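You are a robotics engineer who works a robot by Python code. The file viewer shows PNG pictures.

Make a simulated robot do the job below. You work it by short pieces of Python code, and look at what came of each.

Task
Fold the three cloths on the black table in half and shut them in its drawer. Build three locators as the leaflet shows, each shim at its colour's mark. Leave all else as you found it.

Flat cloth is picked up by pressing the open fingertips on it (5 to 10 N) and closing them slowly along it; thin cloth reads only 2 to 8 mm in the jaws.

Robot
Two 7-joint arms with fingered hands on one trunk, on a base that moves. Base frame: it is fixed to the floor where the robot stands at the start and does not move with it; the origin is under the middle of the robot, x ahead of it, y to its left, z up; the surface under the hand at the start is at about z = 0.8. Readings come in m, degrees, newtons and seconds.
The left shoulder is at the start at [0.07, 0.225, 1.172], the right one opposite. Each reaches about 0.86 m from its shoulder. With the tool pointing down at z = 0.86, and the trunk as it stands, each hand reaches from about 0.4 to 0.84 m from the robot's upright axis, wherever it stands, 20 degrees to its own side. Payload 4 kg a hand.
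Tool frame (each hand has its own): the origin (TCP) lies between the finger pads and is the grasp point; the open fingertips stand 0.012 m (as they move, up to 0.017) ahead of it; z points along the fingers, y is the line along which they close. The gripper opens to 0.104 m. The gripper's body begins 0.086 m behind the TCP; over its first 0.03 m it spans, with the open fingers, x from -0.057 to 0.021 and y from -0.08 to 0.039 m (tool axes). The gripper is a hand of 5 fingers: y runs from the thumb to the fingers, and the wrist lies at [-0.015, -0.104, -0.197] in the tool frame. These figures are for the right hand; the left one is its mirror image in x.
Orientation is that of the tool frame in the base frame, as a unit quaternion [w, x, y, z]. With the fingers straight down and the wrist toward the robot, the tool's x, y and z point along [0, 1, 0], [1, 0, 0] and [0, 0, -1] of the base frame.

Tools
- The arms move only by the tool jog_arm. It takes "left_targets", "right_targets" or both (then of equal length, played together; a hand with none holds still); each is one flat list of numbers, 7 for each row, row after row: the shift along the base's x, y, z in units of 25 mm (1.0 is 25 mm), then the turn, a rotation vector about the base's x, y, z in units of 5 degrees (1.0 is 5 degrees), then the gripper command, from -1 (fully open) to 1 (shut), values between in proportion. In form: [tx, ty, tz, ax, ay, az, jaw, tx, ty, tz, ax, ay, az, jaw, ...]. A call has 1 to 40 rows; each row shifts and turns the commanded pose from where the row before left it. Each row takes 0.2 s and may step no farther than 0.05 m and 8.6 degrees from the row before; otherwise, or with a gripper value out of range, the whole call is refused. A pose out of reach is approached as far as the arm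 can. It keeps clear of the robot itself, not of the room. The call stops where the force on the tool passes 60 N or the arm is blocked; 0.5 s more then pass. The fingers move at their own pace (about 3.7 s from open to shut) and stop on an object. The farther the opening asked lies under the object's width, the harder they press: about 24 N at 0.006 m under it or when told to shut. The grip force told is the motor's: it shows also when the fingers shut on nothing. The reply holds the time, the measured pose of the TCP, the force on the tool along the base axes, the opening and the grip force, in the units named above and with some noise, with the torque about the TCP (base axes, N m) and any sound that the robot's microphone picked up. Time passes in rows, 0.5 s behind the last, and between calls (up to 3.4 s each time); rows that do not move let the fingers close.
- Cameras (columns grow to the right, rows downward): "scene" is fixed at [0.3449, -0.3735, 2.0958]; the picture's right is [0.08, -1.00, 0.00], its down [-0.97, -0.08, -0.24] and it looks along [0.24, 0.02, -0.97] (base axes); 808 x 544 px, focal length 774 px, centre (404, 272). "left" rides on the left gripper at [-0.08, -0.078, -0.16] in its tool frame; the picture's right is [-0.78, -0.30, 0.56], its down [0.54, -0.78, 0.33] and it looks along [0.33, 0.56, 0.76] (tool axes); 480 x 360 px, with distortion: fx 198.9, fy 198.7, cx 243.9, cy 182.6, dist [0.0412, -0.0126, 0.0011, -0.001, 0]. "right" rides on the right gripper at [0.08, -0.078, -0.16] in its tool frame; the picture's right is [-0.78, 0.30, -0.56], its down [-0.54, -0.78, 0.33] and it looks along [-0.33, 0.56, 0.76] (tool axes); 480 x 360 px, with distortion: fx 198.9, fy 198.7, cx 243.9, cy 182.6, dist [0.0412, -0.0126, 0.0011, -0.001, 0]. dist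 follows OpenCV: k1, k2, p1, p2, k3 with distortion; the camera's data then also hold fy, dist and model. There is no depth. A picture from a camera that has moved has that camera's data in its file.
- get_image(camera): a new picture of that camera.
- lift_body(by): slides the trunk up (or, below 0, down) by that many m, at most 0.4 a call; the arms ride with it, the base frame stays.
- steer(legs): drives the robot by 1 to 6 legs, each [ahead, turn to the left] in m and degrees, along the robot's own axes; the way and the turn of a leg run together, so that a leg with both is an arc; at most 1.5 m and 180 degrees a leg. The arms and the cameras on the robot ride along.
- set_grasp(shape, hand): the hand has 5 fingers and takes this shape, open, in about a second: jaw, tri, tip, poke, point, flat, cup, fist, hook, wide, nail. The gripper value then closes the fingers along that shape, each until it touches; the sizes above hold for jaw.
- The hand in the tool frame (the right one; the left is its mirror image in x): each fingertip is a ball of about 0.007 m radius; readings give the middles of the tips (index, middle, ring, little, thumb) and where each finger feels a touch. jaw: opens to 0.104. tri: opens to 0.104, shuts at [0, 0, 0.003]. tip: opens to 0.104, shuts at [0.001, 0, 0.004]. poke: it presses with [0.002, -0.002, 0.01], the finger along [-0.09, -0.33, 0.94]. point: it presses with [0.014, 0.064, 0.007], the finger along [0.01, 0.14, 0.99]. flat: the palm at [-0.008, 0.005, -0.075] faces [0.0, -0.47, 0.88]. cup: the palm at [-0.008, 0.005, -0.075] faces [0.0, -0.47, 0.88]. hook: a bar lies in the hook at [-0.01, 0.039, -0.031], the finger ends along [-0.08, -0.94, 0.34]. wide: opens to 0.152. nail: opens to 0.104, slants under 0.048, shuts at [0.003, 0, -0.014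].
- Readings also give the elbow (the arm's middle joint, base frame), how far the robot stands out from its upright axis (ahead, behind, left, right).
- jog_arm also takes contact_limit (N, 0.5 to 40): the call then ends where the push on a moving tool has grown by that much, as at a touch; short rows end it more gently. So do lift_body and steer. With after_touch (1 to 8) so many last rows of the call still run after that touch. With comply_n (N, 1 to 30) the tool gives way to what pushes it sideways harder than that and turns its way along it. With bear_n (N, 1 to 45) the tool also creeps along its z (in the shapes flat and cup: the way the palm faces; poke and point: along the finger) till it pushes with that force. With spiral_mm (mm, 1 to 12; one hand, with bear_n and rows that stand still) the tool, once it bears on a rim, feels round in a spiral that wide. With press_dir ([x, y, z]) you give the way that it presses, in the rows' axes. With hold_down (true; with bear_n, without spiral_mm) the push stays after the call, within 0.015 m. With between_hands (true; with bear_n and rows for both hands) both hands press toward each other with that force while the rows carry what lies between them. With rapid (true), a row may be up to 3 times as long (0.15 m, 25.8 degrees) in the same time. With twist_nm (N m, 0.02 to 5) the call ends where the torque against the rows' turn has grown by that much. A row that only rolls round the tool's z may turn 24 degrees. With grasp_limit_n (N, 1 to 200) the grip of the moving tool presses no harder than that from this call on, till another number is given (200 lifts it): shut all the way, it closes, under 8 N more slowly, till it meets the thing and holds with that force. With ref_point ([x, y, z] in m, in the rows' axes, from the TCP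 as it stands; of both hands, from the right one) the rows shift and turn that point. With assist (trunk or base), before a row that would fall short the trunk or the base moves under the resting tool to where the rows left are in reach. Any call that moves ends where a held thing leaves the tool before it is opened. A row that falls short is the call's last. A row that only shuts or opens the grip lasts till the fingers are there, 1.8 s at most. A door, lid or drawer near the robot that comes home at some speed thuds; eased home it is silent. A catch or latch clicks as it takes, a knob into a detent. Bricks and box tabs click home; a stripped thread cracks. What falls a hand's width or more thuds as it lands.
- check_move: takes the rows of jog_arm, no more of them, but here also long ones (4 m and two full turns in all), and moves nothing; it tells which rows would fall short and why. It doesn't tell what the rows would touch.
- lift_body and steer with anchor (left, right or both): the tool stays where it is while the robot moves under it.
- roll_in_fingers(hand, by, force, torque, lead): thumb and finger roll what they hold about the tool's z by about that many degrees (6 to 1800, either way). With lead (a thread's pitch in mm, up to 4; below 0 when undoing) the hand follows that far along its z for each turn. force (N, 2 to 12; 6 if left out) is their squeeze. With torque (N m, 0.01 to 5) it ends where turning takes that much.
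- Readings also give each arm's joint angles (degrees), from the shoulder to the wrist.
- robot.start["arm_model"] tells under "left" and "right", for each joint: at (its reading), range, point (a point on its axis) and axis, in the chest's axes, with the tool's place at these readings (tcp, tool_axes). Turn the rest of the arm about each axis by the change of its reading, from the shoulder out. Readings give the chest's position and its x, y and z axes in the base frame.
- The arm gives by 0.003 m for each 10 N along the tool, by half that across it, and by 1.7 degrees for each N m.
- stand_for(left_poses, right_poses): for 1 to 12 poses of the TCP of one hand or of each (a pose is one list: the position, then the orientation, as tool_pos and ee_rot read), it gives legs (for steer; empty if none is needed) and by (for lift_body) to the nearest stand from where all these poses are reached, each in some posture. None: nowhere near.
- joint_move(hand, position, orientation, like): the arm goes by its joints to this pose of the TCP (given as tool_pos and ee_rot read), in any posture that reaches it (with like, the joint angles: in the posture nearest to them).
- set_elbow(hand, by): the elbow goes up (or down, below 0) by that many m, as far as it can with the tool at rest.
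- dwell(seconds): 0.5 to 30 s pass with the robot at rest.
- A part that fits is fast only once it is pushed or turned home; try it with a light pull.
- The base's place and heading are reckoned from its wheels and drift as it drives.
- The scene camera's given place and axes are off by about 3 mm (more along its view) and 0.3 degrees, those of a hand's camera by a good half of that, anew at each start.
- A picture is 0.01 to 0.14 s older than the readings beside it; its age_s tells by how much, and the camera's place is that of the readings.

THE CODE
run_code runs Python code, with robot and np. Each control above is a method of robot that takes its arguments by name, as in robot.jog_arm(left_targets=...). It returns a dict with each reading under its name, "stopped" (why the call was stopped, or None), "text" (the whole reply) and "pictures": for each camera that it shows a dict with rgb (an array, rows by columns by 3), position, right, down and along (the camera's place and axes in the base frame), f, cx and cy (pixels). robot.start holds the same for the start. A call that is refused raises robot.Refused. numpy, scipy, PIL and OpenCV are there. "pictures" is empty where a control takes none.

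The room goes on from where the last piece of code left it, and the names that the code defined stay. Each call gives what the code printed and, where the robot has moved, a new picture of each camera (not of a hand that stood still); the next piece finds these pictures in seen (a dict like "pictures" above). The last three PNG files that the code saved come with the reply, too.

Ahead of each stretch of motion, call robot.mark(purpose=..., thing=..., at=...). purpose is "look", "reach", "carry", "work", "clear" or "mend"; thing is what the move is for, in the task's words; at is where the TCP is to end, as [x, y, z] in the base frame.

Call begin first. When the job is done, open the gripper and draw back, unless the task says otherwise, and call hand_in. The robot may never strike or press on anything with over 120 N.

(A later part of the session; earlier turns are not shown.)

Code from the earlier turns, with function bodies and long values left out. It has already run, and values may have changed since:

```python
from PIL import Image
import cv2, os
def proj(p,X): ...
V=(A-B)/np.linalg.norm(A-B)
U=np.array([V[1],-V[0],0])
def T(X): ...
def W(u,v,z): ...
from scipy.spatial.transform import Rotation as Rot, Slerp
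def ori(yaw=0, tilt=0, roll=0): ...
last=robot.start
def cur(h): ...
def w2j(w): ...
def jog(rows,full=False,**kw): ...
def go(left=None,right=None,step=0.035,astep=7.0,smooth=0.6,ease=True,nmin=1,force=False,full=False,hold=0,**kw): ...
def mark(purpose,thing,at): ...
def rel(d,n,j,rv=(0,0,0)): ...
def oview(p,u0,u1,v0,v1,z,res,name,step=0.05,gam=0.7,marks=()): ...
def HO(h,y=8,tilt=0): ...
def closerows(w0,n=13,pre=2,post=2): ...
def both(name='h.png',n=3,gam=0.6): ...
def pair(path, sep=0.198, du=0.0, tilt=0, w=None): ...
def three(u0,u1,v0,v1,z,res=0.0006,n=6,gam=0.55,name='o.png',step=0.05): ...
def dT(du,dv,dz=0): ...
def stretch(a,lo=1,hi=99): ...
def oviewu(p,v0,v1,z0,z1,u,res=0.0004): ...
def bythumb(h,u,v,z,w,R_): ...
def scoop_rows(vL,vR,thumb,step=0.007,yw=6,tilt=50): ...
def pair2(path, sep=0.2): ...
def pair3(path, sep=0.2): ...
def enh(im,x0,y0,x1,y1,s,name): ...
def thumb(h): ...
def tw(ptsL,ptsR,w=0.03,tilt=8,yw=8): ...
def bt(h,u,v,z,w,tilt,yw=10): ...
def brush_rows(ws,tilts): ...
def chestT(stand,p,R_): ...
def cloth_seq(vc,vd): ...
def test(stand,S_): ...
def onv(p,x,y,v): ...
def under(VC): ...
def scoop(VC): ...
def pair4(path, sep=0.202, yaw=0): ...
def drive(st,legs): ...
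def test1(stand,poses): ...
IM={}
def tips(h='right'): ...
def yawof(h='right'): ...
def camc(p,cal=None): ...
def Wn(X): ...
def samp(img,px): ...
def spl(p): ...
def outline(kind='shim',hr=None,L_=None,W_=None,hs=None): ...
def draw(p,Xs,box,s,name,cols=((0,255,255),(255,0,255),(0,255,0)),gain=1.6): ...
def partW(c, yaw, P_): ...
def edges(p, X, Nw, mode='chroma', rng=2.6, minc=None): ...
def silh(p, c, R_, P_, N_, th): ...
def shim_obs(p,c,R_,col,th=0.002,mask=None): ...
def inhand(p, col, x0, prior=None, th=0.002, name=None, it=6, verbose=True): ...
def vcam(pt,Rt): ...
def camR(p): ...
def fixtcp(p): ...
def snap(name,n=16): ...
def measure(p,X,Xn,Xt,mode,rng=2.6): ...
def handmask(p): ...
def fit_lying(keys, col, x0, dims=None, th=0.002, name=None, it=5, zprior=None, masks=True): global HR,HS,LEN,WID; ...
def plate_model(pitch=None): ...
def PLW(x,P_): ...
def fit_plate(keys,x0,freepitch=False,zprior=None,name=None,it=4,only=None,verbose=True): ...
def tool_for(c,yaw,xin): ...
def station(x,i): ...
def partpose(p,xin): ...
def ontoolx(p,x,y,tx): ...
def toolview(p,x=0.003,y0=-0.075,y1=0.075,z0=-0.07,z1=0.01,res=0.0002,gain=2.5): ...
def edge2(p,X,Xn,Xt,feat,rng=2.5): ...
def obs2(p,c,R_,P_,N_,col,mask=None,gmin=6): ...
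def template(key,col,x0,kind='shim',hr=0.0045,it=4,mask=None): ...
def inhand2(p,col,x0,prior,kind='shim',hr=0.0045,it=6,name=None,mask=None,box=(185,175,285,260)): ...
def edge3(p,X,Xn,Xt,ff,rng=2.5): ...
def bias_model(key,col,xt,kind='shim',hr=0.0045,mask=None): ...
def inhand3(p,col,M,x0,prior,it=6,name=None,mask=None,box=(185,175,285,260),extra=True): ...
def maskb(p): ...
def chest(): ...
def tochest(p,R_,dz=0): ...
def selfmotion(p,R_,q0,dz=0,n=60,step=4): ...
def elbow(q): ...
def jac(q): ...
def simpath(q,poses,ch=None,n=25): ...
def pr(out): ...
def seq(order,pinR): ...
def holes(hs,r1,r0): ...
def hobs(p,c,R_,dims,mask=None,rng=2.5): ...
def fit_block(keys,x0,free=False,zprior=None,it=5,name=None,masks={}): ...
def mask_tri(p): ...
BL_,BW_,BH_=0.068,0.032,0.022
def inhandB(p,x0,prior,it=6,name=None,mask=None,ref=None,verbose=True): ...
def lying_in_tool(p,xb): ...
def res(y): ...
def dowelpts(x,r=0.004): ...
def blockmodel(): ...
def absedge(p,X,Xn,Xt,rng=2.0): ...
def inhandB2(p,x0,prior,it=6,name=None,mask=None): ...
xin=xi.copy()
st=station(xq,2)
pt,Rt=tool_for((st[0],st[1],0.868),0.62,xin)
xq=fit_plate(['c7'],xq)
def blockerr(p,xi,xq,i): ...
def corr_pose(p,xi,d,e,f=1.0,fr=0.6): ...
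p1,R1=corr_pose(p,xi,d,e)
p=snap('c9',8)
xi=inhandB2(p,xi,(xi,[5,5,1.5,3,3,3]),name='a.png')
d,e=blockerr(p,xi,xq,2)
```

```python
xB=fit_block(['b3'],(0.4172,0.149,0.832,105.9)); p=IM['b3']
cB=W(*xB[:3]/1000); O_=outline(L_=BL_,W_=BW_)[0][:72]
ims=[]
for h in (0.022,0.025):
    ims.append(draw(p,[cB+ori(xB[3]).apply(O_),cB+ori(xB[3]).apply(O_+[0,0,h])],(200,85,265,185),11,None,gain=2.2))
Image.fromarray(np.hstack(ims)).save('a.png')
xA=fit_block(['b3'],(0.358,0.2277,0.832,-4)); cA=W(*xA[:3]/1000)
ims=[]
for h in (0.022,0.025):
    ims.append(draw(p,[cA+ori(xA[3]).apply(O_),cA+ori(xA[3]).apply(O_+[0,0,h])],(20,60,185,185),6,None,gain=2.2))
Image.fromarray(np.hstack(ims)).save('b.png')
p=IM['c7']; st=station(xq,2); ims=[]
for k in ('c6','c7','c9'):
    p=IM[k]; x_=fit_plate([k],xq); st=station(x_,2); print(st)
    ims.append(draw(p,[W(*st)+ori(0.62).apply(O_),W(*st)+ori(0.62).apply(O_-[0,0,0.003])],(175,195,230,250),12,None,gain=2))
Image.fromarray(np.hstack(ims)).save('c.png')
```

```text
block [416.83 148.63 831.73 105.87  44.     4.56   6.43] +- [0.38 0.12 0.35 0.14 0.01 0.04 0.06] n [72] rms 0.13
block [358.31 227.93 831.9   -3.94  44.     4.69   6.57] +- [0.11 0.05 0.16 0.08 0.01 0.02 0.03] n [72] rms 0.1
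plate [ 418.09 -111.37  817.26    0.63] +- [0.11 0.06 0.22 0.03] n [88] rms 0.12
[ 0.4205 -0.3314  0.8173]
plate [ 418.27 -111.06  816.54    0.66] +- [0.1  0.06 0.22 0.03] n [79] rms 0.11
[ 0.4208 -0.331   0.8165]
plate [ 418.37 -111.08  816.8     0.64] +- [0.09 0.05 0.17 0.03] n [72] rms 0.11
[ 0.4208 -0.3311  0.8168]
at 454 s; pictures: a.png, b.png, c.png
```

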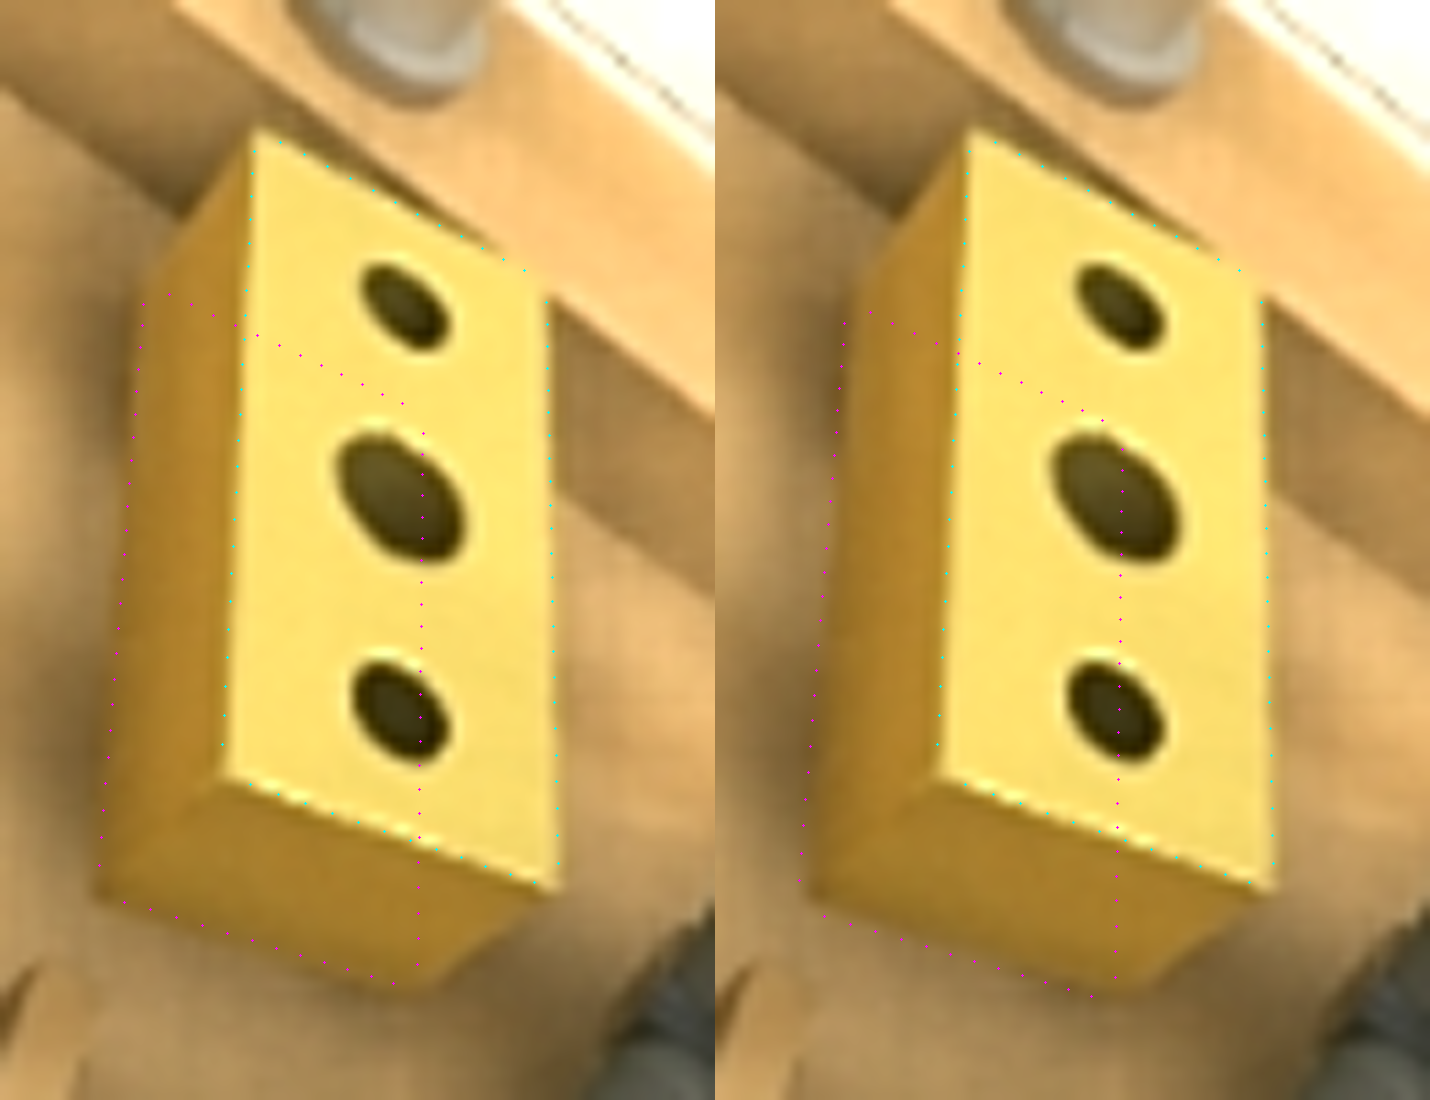

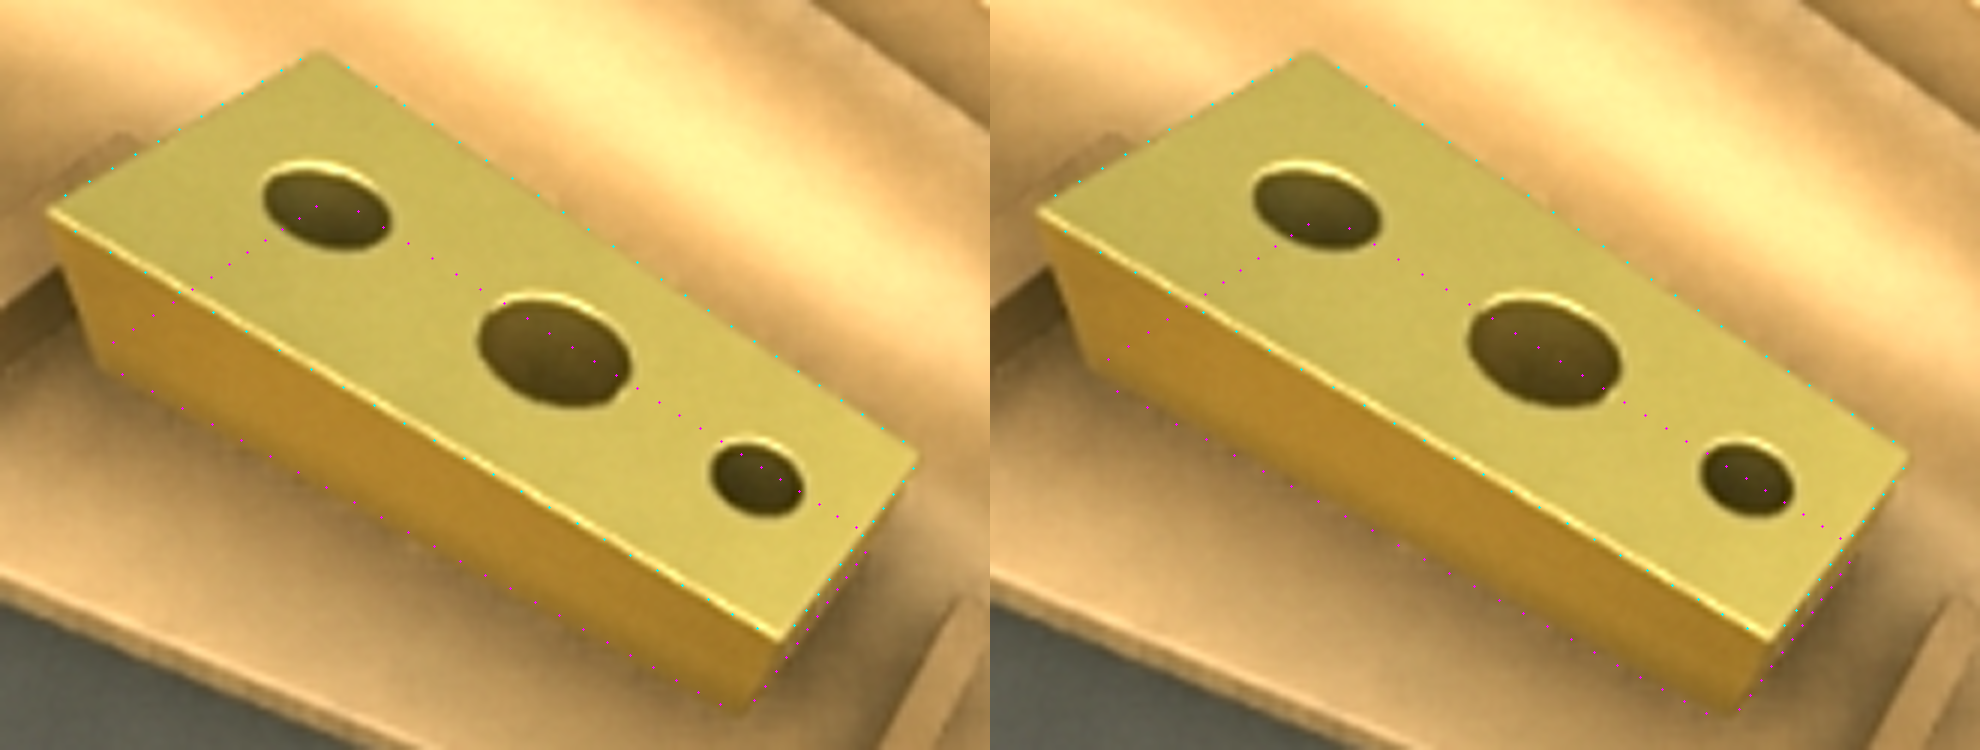

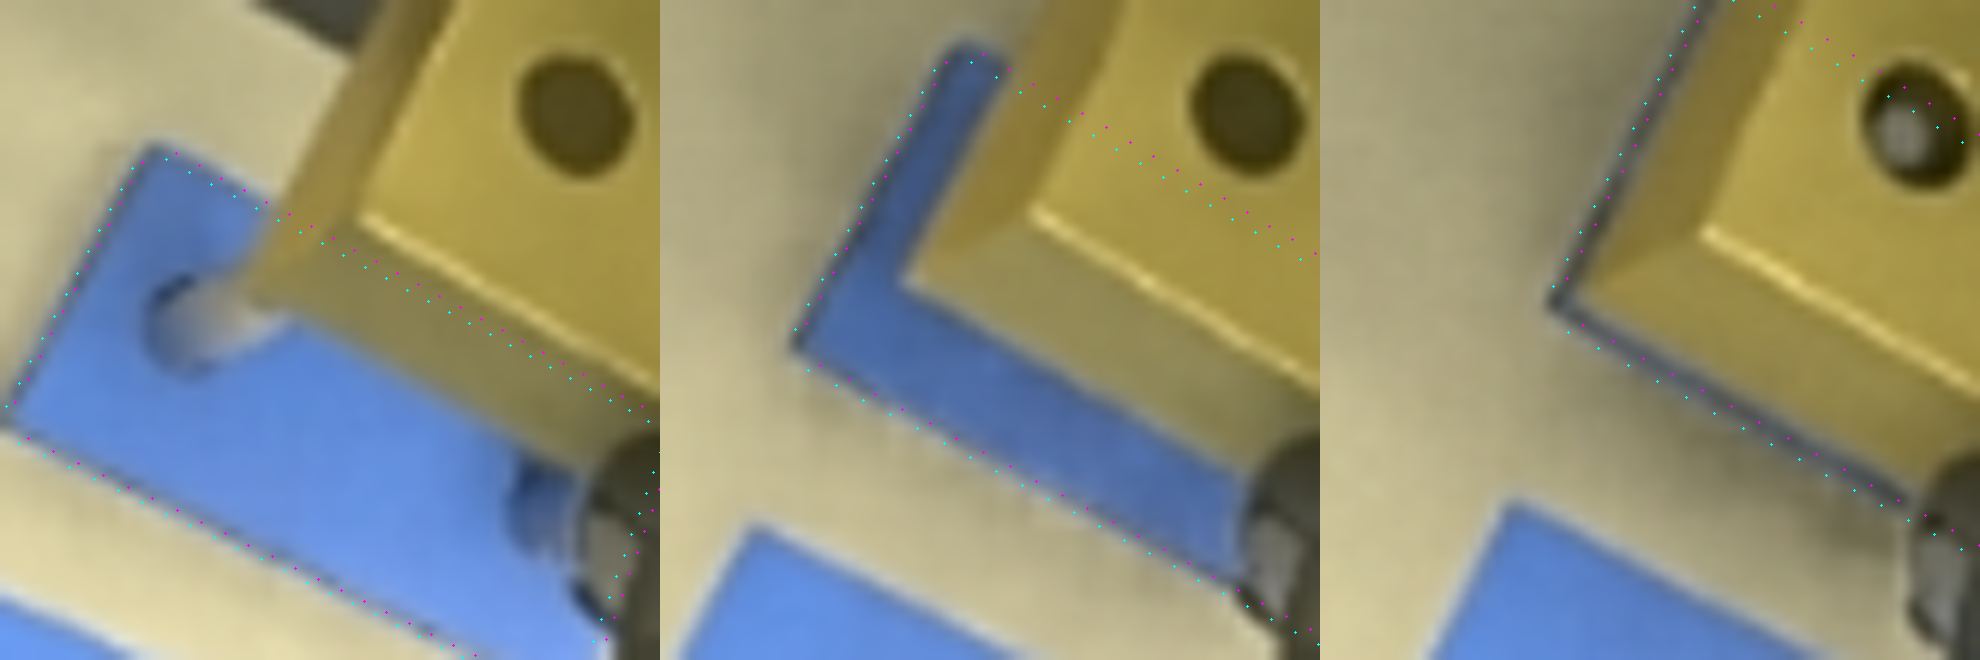

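```python
r=jog({'right':rel([0,0,0],10,1.0)},bear_n=40)
p=snap('c10',8)
xi=inhandB(p,xi,(xi,[5,5,3,1,1,1]),name='a.png')
d,e=blockerr(p,xi,xq,2)
print(T(p['tcp'][0]),last['right_fingertips'])
```

```text
t 455.8 stopped: None
  right T [ 0.4217 -0.3309  0.8274] F [-8.6, 1.5, 37.6] M [-0.04, 0.88, -0.14] w 0.0285 grip 23.6 q [-28.4, 44.3, 34.0, 75.2, 54.9, -40.9, -3.7]
  | left_mean force: [-2.11, -0.07, 0.28]
  | right_mean force: [-7.53, 1.83, 30.41]
  | right_touch: [[0.0089, 0.016, 0.0031], [-0.0085, 0.0152, 0.0016], -, -, [0.0, -0.0201, 0.0065]]
  | right joints allow a turn about the tool's z of: [140.0, -70.0]
in hand [  0.1   -1.8  -18.82   1.09   1.56  -0.52] +- [0.37 0.37 0.69 0.76 0.59 0.37] n 43 rms px 0.109
bottom centre minus station mm [-0.6   1.3   7.84] turn about u,v,z [1.47 0.65 0.91]
[ 0.4224 -0.3304  0.8276] [[0.0082, 0.02, 0.0032], [-0.0099, 0.0205, 0.0015], [-0.0251, -0.0041, -0.0661], [-0.0373, -0.0062, -0.071], [-0.0009, -0.0204, 0.0023]]
at 456 s; pictures: scene, right, a.png
```

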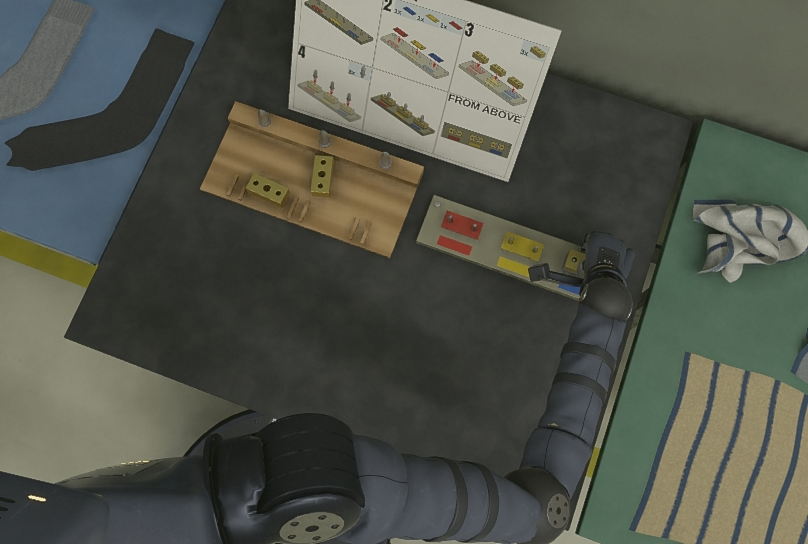

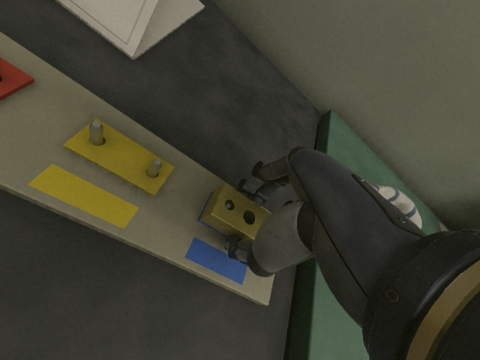

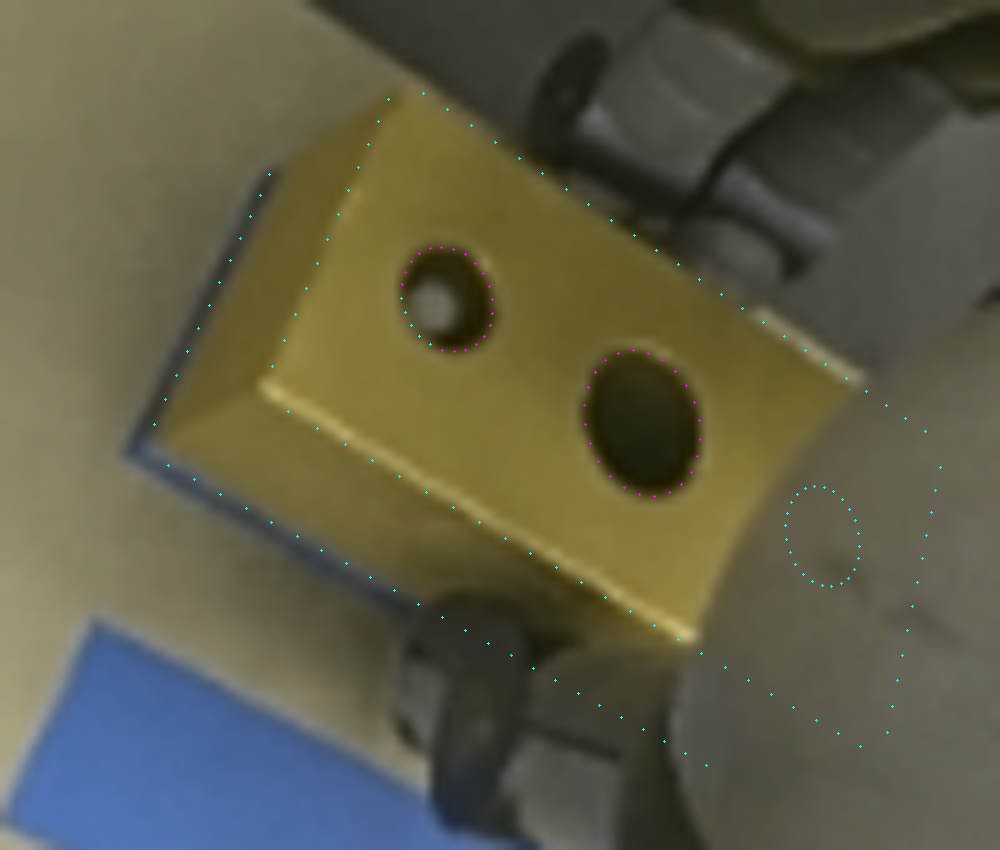

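```python
p0,R0=cur('right'); st=station(xq,2); RP=ori(0.62)
def over(st,s,z): return W(st[0],st[1],z)+RP.apply([s*0.021,0.0005,0])
mark('work','block',over(st,1,0.853))
r=jog({'right':[[0]*6+[w2j(0.042)]]})
p0,R0=cur('right')
r=go(right=[(W(st[0],st[1],0.861),RP,0.042)],step=0.015)
p=snap('c11',12)
x_=fit_plate(['c11'],xq); xb=fit_block(['c11'],(st[0],st[1],0.846,0.62),name='a.png',masks={'c11':lambda px:px[:,0]>252}); print('top over plate',xb[2]-x_[2])
```

```text
t 458.4 stopped: None
  right T [ 0.4259 -0.3324  0.8277] F [-1.0, 1.6, 5.4] M [-0.34, 0.25, -0.12] w 0.0442 grip 0.8 q [-28.8, 44.5, 34.6, 76.0, 54.9, -41.5, -3.3]
  | left_mean force: [-3.03, 0.53, 0.54]
  | right_mean force: [-2.86, 2.73, 4.32]
  | right_touch: [-, -, -, -, [0.0041, -0.0343, 0.0122]]
  | right joints allow a turn about the tool's z of: [150.0, -70.0]
t 459.9 stopped: None
  right T [ 0.4155 -0.331   0.8365] F [-1.0, -0.4, -0.2] M [-0.03, -0.08, 0.17] w 0.043 grip 0.1 q [-31.7, 43.6, 36.8, 80.3, 52.9, -43.4, -0.3]
  | right joints allow a turn about the tool's z of: [160.0, -80.0]
plate [ 418.27 -111.14  816.93    0.62] +- [0.11 0.05 0.18 0.04] n [62] rms 0.12
block [ 420.73 -331.94  844.55    0.97   44.      4.62    6.46] +- [0.39 0.34 0.74 0.25 0.01 0.05 0.06] n [44] rms 0.09
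top over plate 27.62132961264274
at 460 s; pictures: scene, right, left, a.png
```

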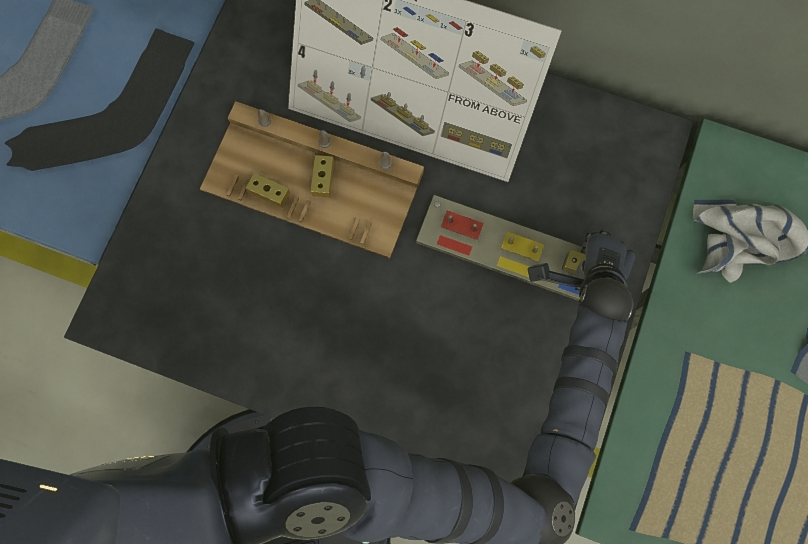

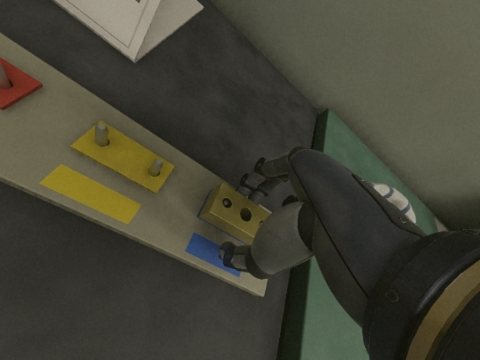

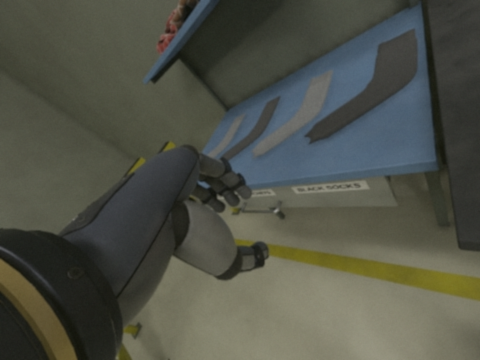

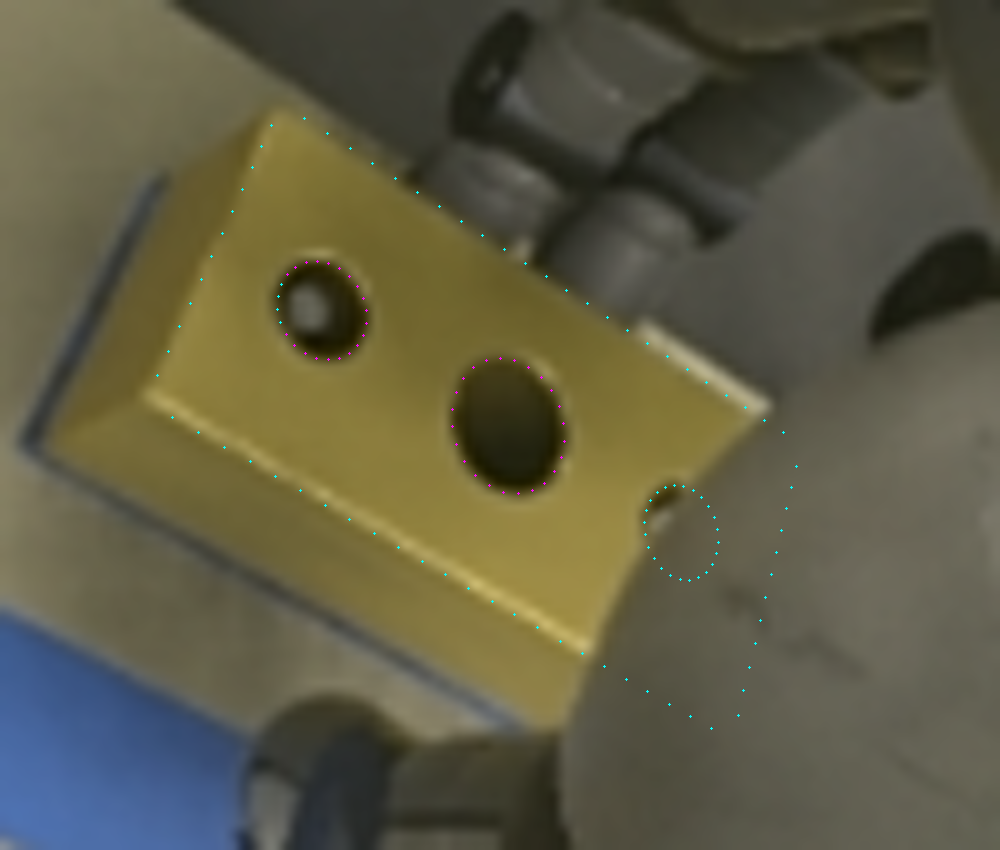

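```python
print(r['text'])
print(T(p['tcp'][0]), T(p0))
```

```text
time: 459.9
left_tool_pos: [0.4573, 0.3762, 0.9903]
left_ee_rot: [0.101, 0.574, 0.8, 0.14]
left_contact_force: [-1.6, 0.3, 0.7]
left_ft_torque: [0.0, -0.03, -0.17]
left_gripper_width: 0.0439
left_finger_force: 0.0
left_shape: jaw
left_fingertips: [[-0.0062, 0.0296, 0.0041], [0.011, 0.0296, 0.0042], [0.0277, 0.0295, -0.0004], [0.0425, 0.032, -0.0119], [0.0003, -0.0298, 0.0034]]
left_joint angles: [75.1, 97.6, -118.3, 136.7, -15.4, -40.8, 98.5]
left_elbow: [0.057, 0.452, 1.302]
right_tool_pos: [0.6919, -0.6454, 0.8365]
right_ee_rot: [-0.002, 0.793, 0.609, -0.003]
right_contact_force: [-1.0, -0.4, -0.2]
right_ft_torque: [-0.03, -0.08, 0.17]
right_gripper_width: 0.043
right_finger_force: 0.1
right_shape: tri
right_fingertips: [[0.0079, 0.0285, 0.0031], [-0.0091, 0.0293, 0.0033], [-0.0245, -0.0076, -0.0558], [-0.0373, -0.0075, -0.0617], [0.0012, -0.0296, 0.0031]]
right_joint angles: [-31.7, 43.6, 36.8, 80.3, 52.9, -43.4, -0.3]
right_elbow: [0.3, -0.537, 1.1]
right joints allow a turn about the tool's z of: [160.0, -80.0]
trunk travel left (down, up): [-0.8, 0.14]
robot x, y, heading: [0.1888, -0.0904, 18.5]
stands out: [0.45, 0.27, 0.62, 0.75]
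chest position: [0.1909, -0.0883, 1.3048]
chest axes: [[0.9496, 0.3134, -0.0001], [-0.3134, 0.9496, 0.0006], [0.0003, -0.0006, 1.0]]
[ 0.4161 -0.3304  0.8367] [ 0.4259 -0.3324  0.8277]
at 460 s; pictures: none, as the robot has not moved
```

```python
r=go(right=[(W(st[0],st[1],0.848),RP,0.042),(W(st[0],st[1],0.862),RP,0.040),(over(st,1,0.862),RP,0.0)],step=0.008,smooth=0.3,hold=2)
print(last['right_fingertips'])
p=snap('c12',12)
x_=fit_plate(['c12'],xq)
enh(p,170,165,300,275,8,'a.png')
```

```text
t 463.0 stopped: None
  right T [ 0.4207 -0.3108  0.8624] F [0.0, 1.7, 0.6] M [-0.29, 0.29, -0.06] w 0.0 grip 14.1 q [-32.2, 43.9, 38.0, 86.1, 49.6, -47.2, 5.0]
  | left_mean force: [-1.37, 0.11, 0.41]
  | right_mean force: [0.88, 1.47, -0.12]
  | right joints allow a turn about the tool's z of: [170.0, -100.0]
[[0.0092, 0.0036, 0.0043], [-0.0089, 0.0045, 0.0048], [-0.0252, -0.0072, -0.0549], [-0.0357, -0.0089, -0.0606], [0.0003, -0.0062, 0.003]]
plate [ 418.55 -111.08  816.65    0.63] +- [0.1  0.05 0.17 0.04] n [72] rms 0.1
at 463 s; pictures: scene, right, a.png
```

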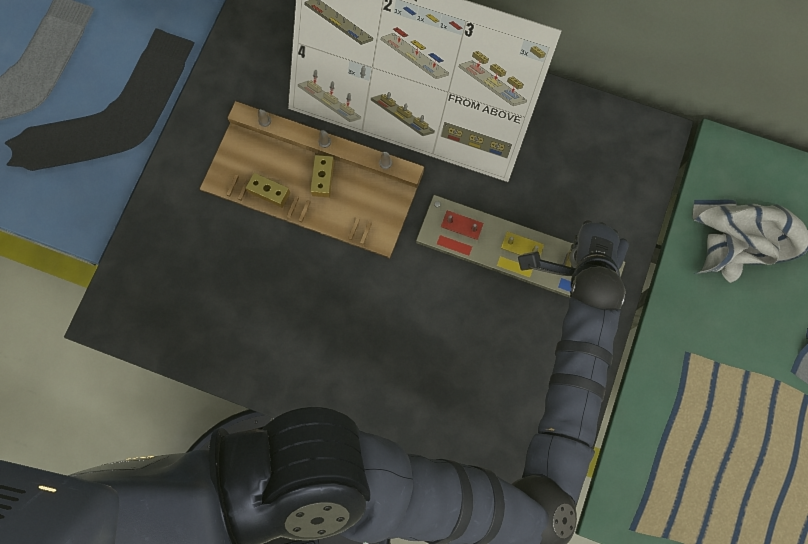

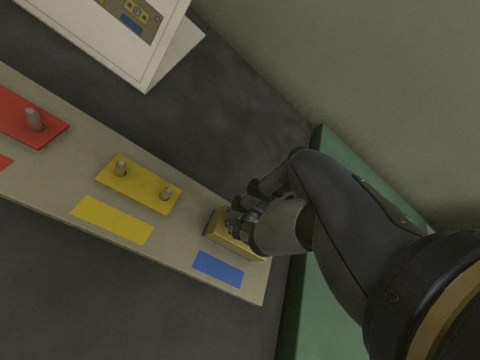

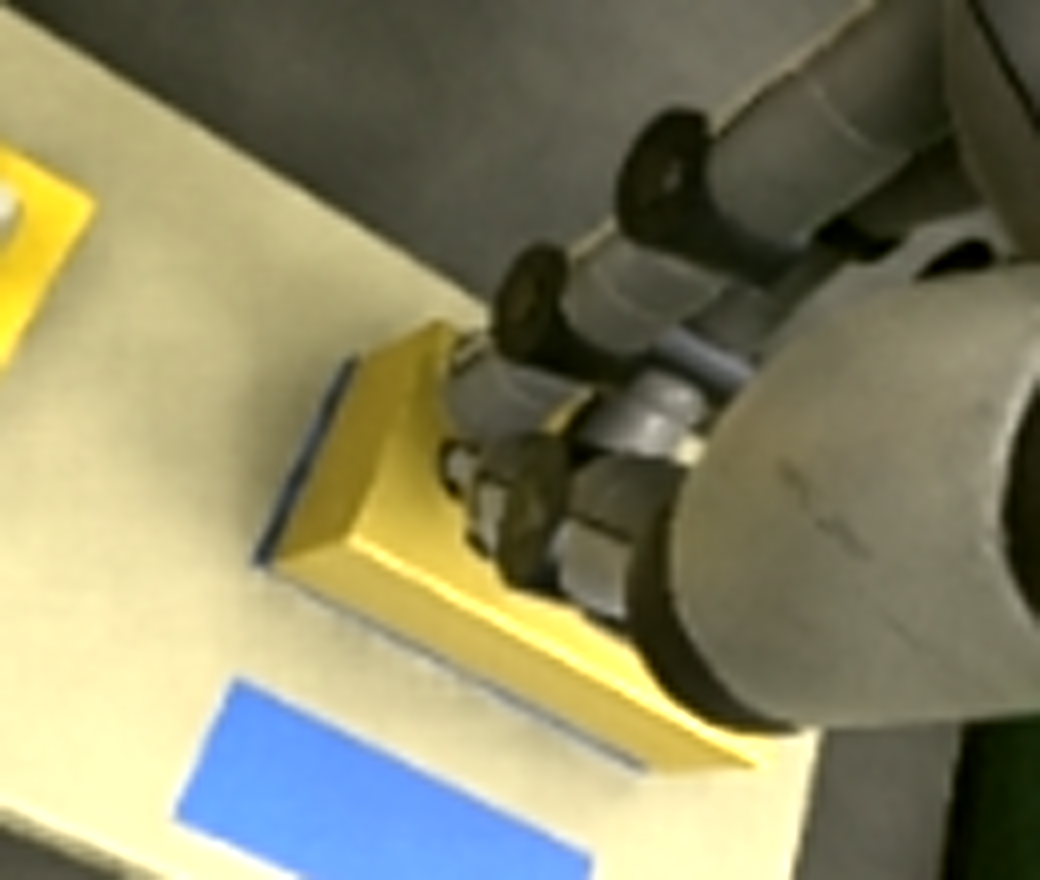

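```python
p0,R0=cur('right')
r=jog({'right':rel([0,0,-0.012],6,1.0)},contact_limit=5)
z0=cur('right')[0][2]
p=snap('c13',8); print(T(p['tcp'][0]))
r=jog({'right':rel([0,0,0],10,1.0)},bear_n=45)
print(last['right_fingertips'])
p=snap('c14',8); print(T(p['tcp'][0]))
a=[cv2.resize(np.clip(IM[k]['rgb'][185:275,185:285]*1.8,0,255).astype(np.uint8),None,fx=9,fy=9,interpolation=cv2.INTER_CUBIC) for k in ('c13','c14')]
Image.fromarray(np.hstack(a)).save('a.png')
```

```text
t 464.6 stopped: stopped in row 5 (right hand): the force on the tool changed by as much as was asked; the commanded pose now lies on the row's line, as far along as the tool got
  right T [ 0.4213 -0.3101  0.8558] F [-1.0, 0.1, 0.5] M [-0.12, 0.2, -0.01] w 0.0 grip 24.3 q [-31.5, 43.6, 37.2, 85.2, 49.4, -46.5, 4.7]
  | right joints allow a turn about the tool's z of: [170.0, -90.0]
  | stopped in row 5 (right hand): the force on the tool changed by as much as was asked; the commanded pose now lies on the row's line, as far along as the tool got
[ 0.422  -0.3095  0.856 ]
t 467.1 stopped: None
  right T [ 0.4262 -0.3072  0.8532] F [-4.8, 1.9, 42.6] M [-0.26, 0.26, -0.07] w 0.0 grip 7.0 q [-29.5, 43.6, 35.5, 82.6, 49.3, -43.7, 3.3]
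  | left_mean force: [-1.96, -0.34, 0.03]
  | right_mean force: [-2.73, -1.3, 32.33]
  | right_touch: [-, [-0.0076, -0.0016, 0.0072], -, -, -]
  | right joints allow a turn about the tool's z of: [160.0, -80.0]
[[0.0082, -0.0043, 0.0017], [-0.0098, -0.0008, 0.0014], [-0.0251, -0.0048, -0.0626], [-0.0359, -0.0067, -0.0672], [-0.0003, -0.001, 0.0007]]
[ 0.4268 -0.3067  0.8533]
at 467 s; pictures: scene, right, left, a.png
```

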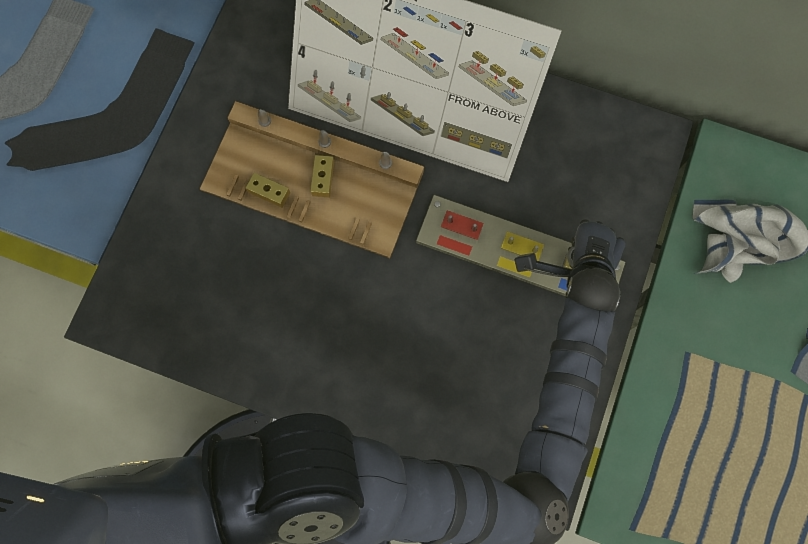

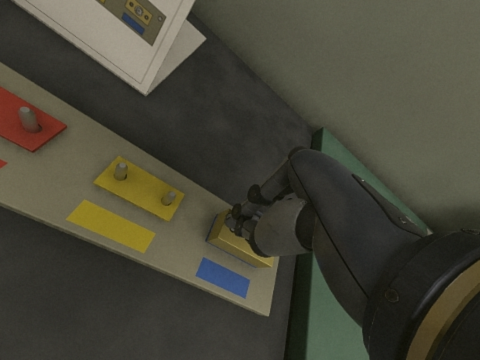

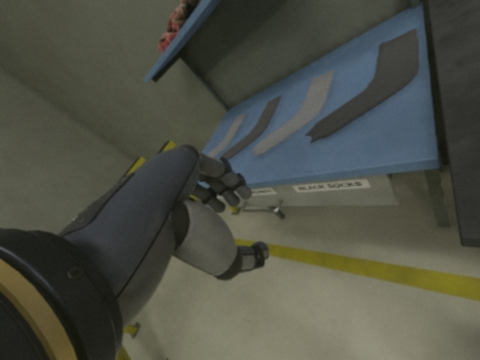

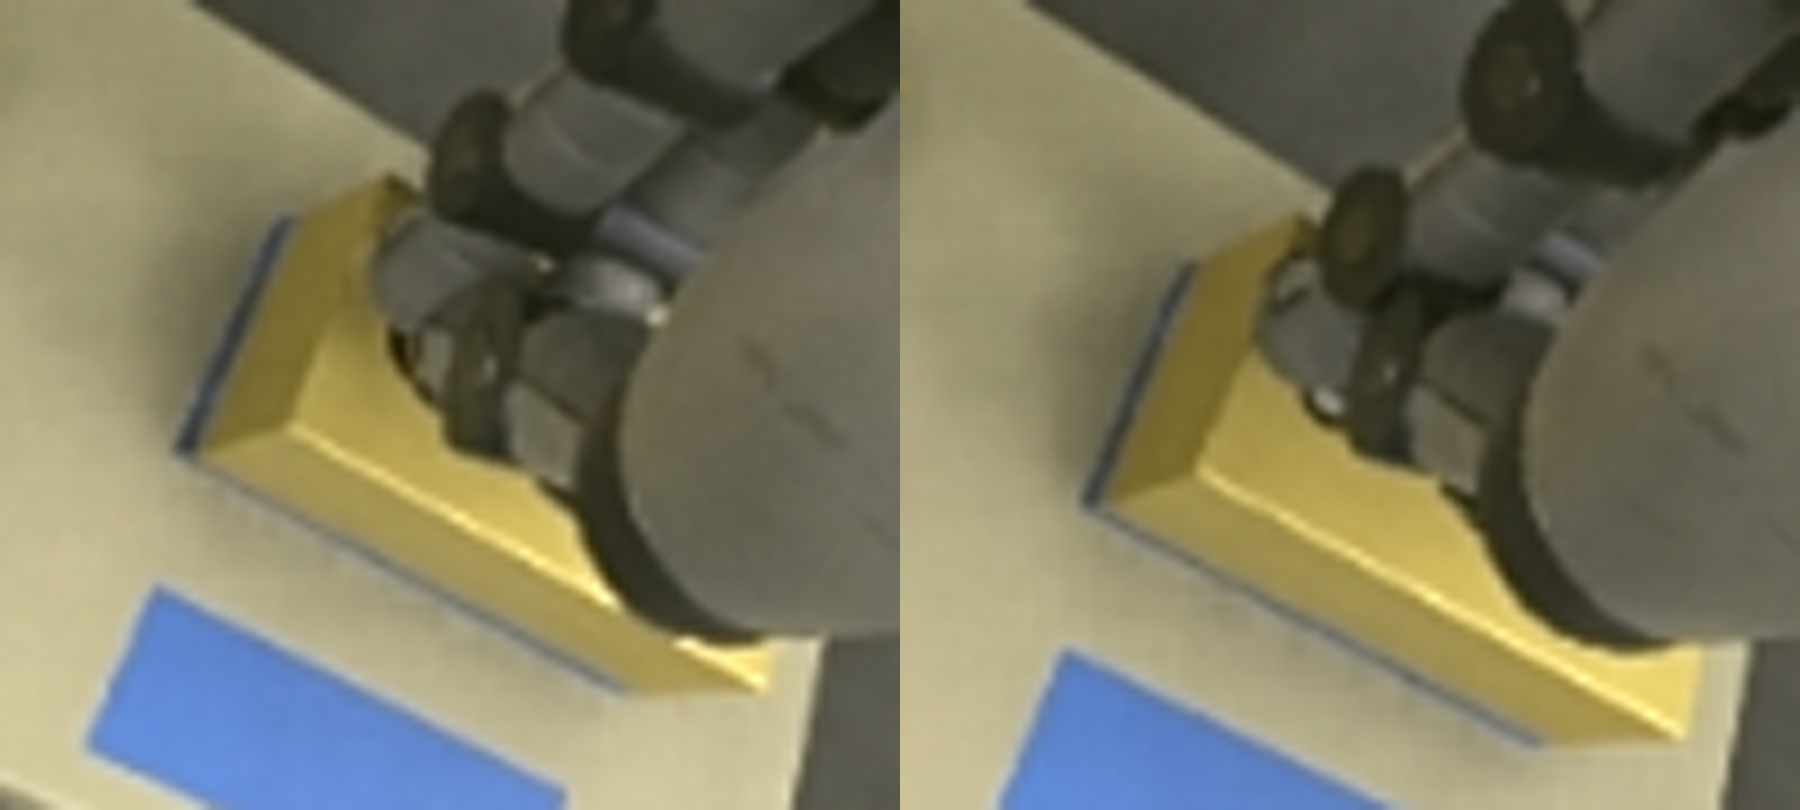

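```python
PF={}
def pf(k):
    if k not in PF: PF[k]=fit_plate([k],[418.5,-111.1,816.8,0.62],verbose=False)
    return PF[k]
def view(k,i,box,s,hs,gain=2.0):
    p=IM[k]; x_=pf(k); st=station(x_,i); O_=outline(L_=BL_,W_=BW_)[0][:72]
    return draw(p,[W(*st)+ori(x_[3]).apply(O_-[0,0,h]) for h in hs],box,s,None,gain=gain)
def crop_at(k,i,s=12,w=40,h=30,hs=(),gain=2.0):
    p=IM[k]; q=proj(p,W(*station(pf(k),i)))[0].astype(int); x0=int(np.clip(q[0]-w,0,480-2*w)); y0=int(np.clip(q[1]-h,0,360-2*h))
    return view(k,i,(x0,y0,x0+2*w,y0+2*h),s,hs,gain)
a=np.hstack([crop_at('s_all',2,16,30,24),crop_at('s_all',1,16,30,24)])
Image.fromarray(a).save('a.png')
a=np.hstack([crop_at('s_all',2,16,30,24,(0,0.004)),crop_at('s_all',1,16,30,24,(0,0.004))])
Image.fromarray(a).save('b.png')
a=np.hstack([crop_at('s_all',0,10,50,30,(0,0.004)),crop_at('c12',0,10,45,30,(0,0.004))])
Image.fromarray(a).save('c.png')
```

```text
at 467 s; pictures: a.png, b.png, c.png
```

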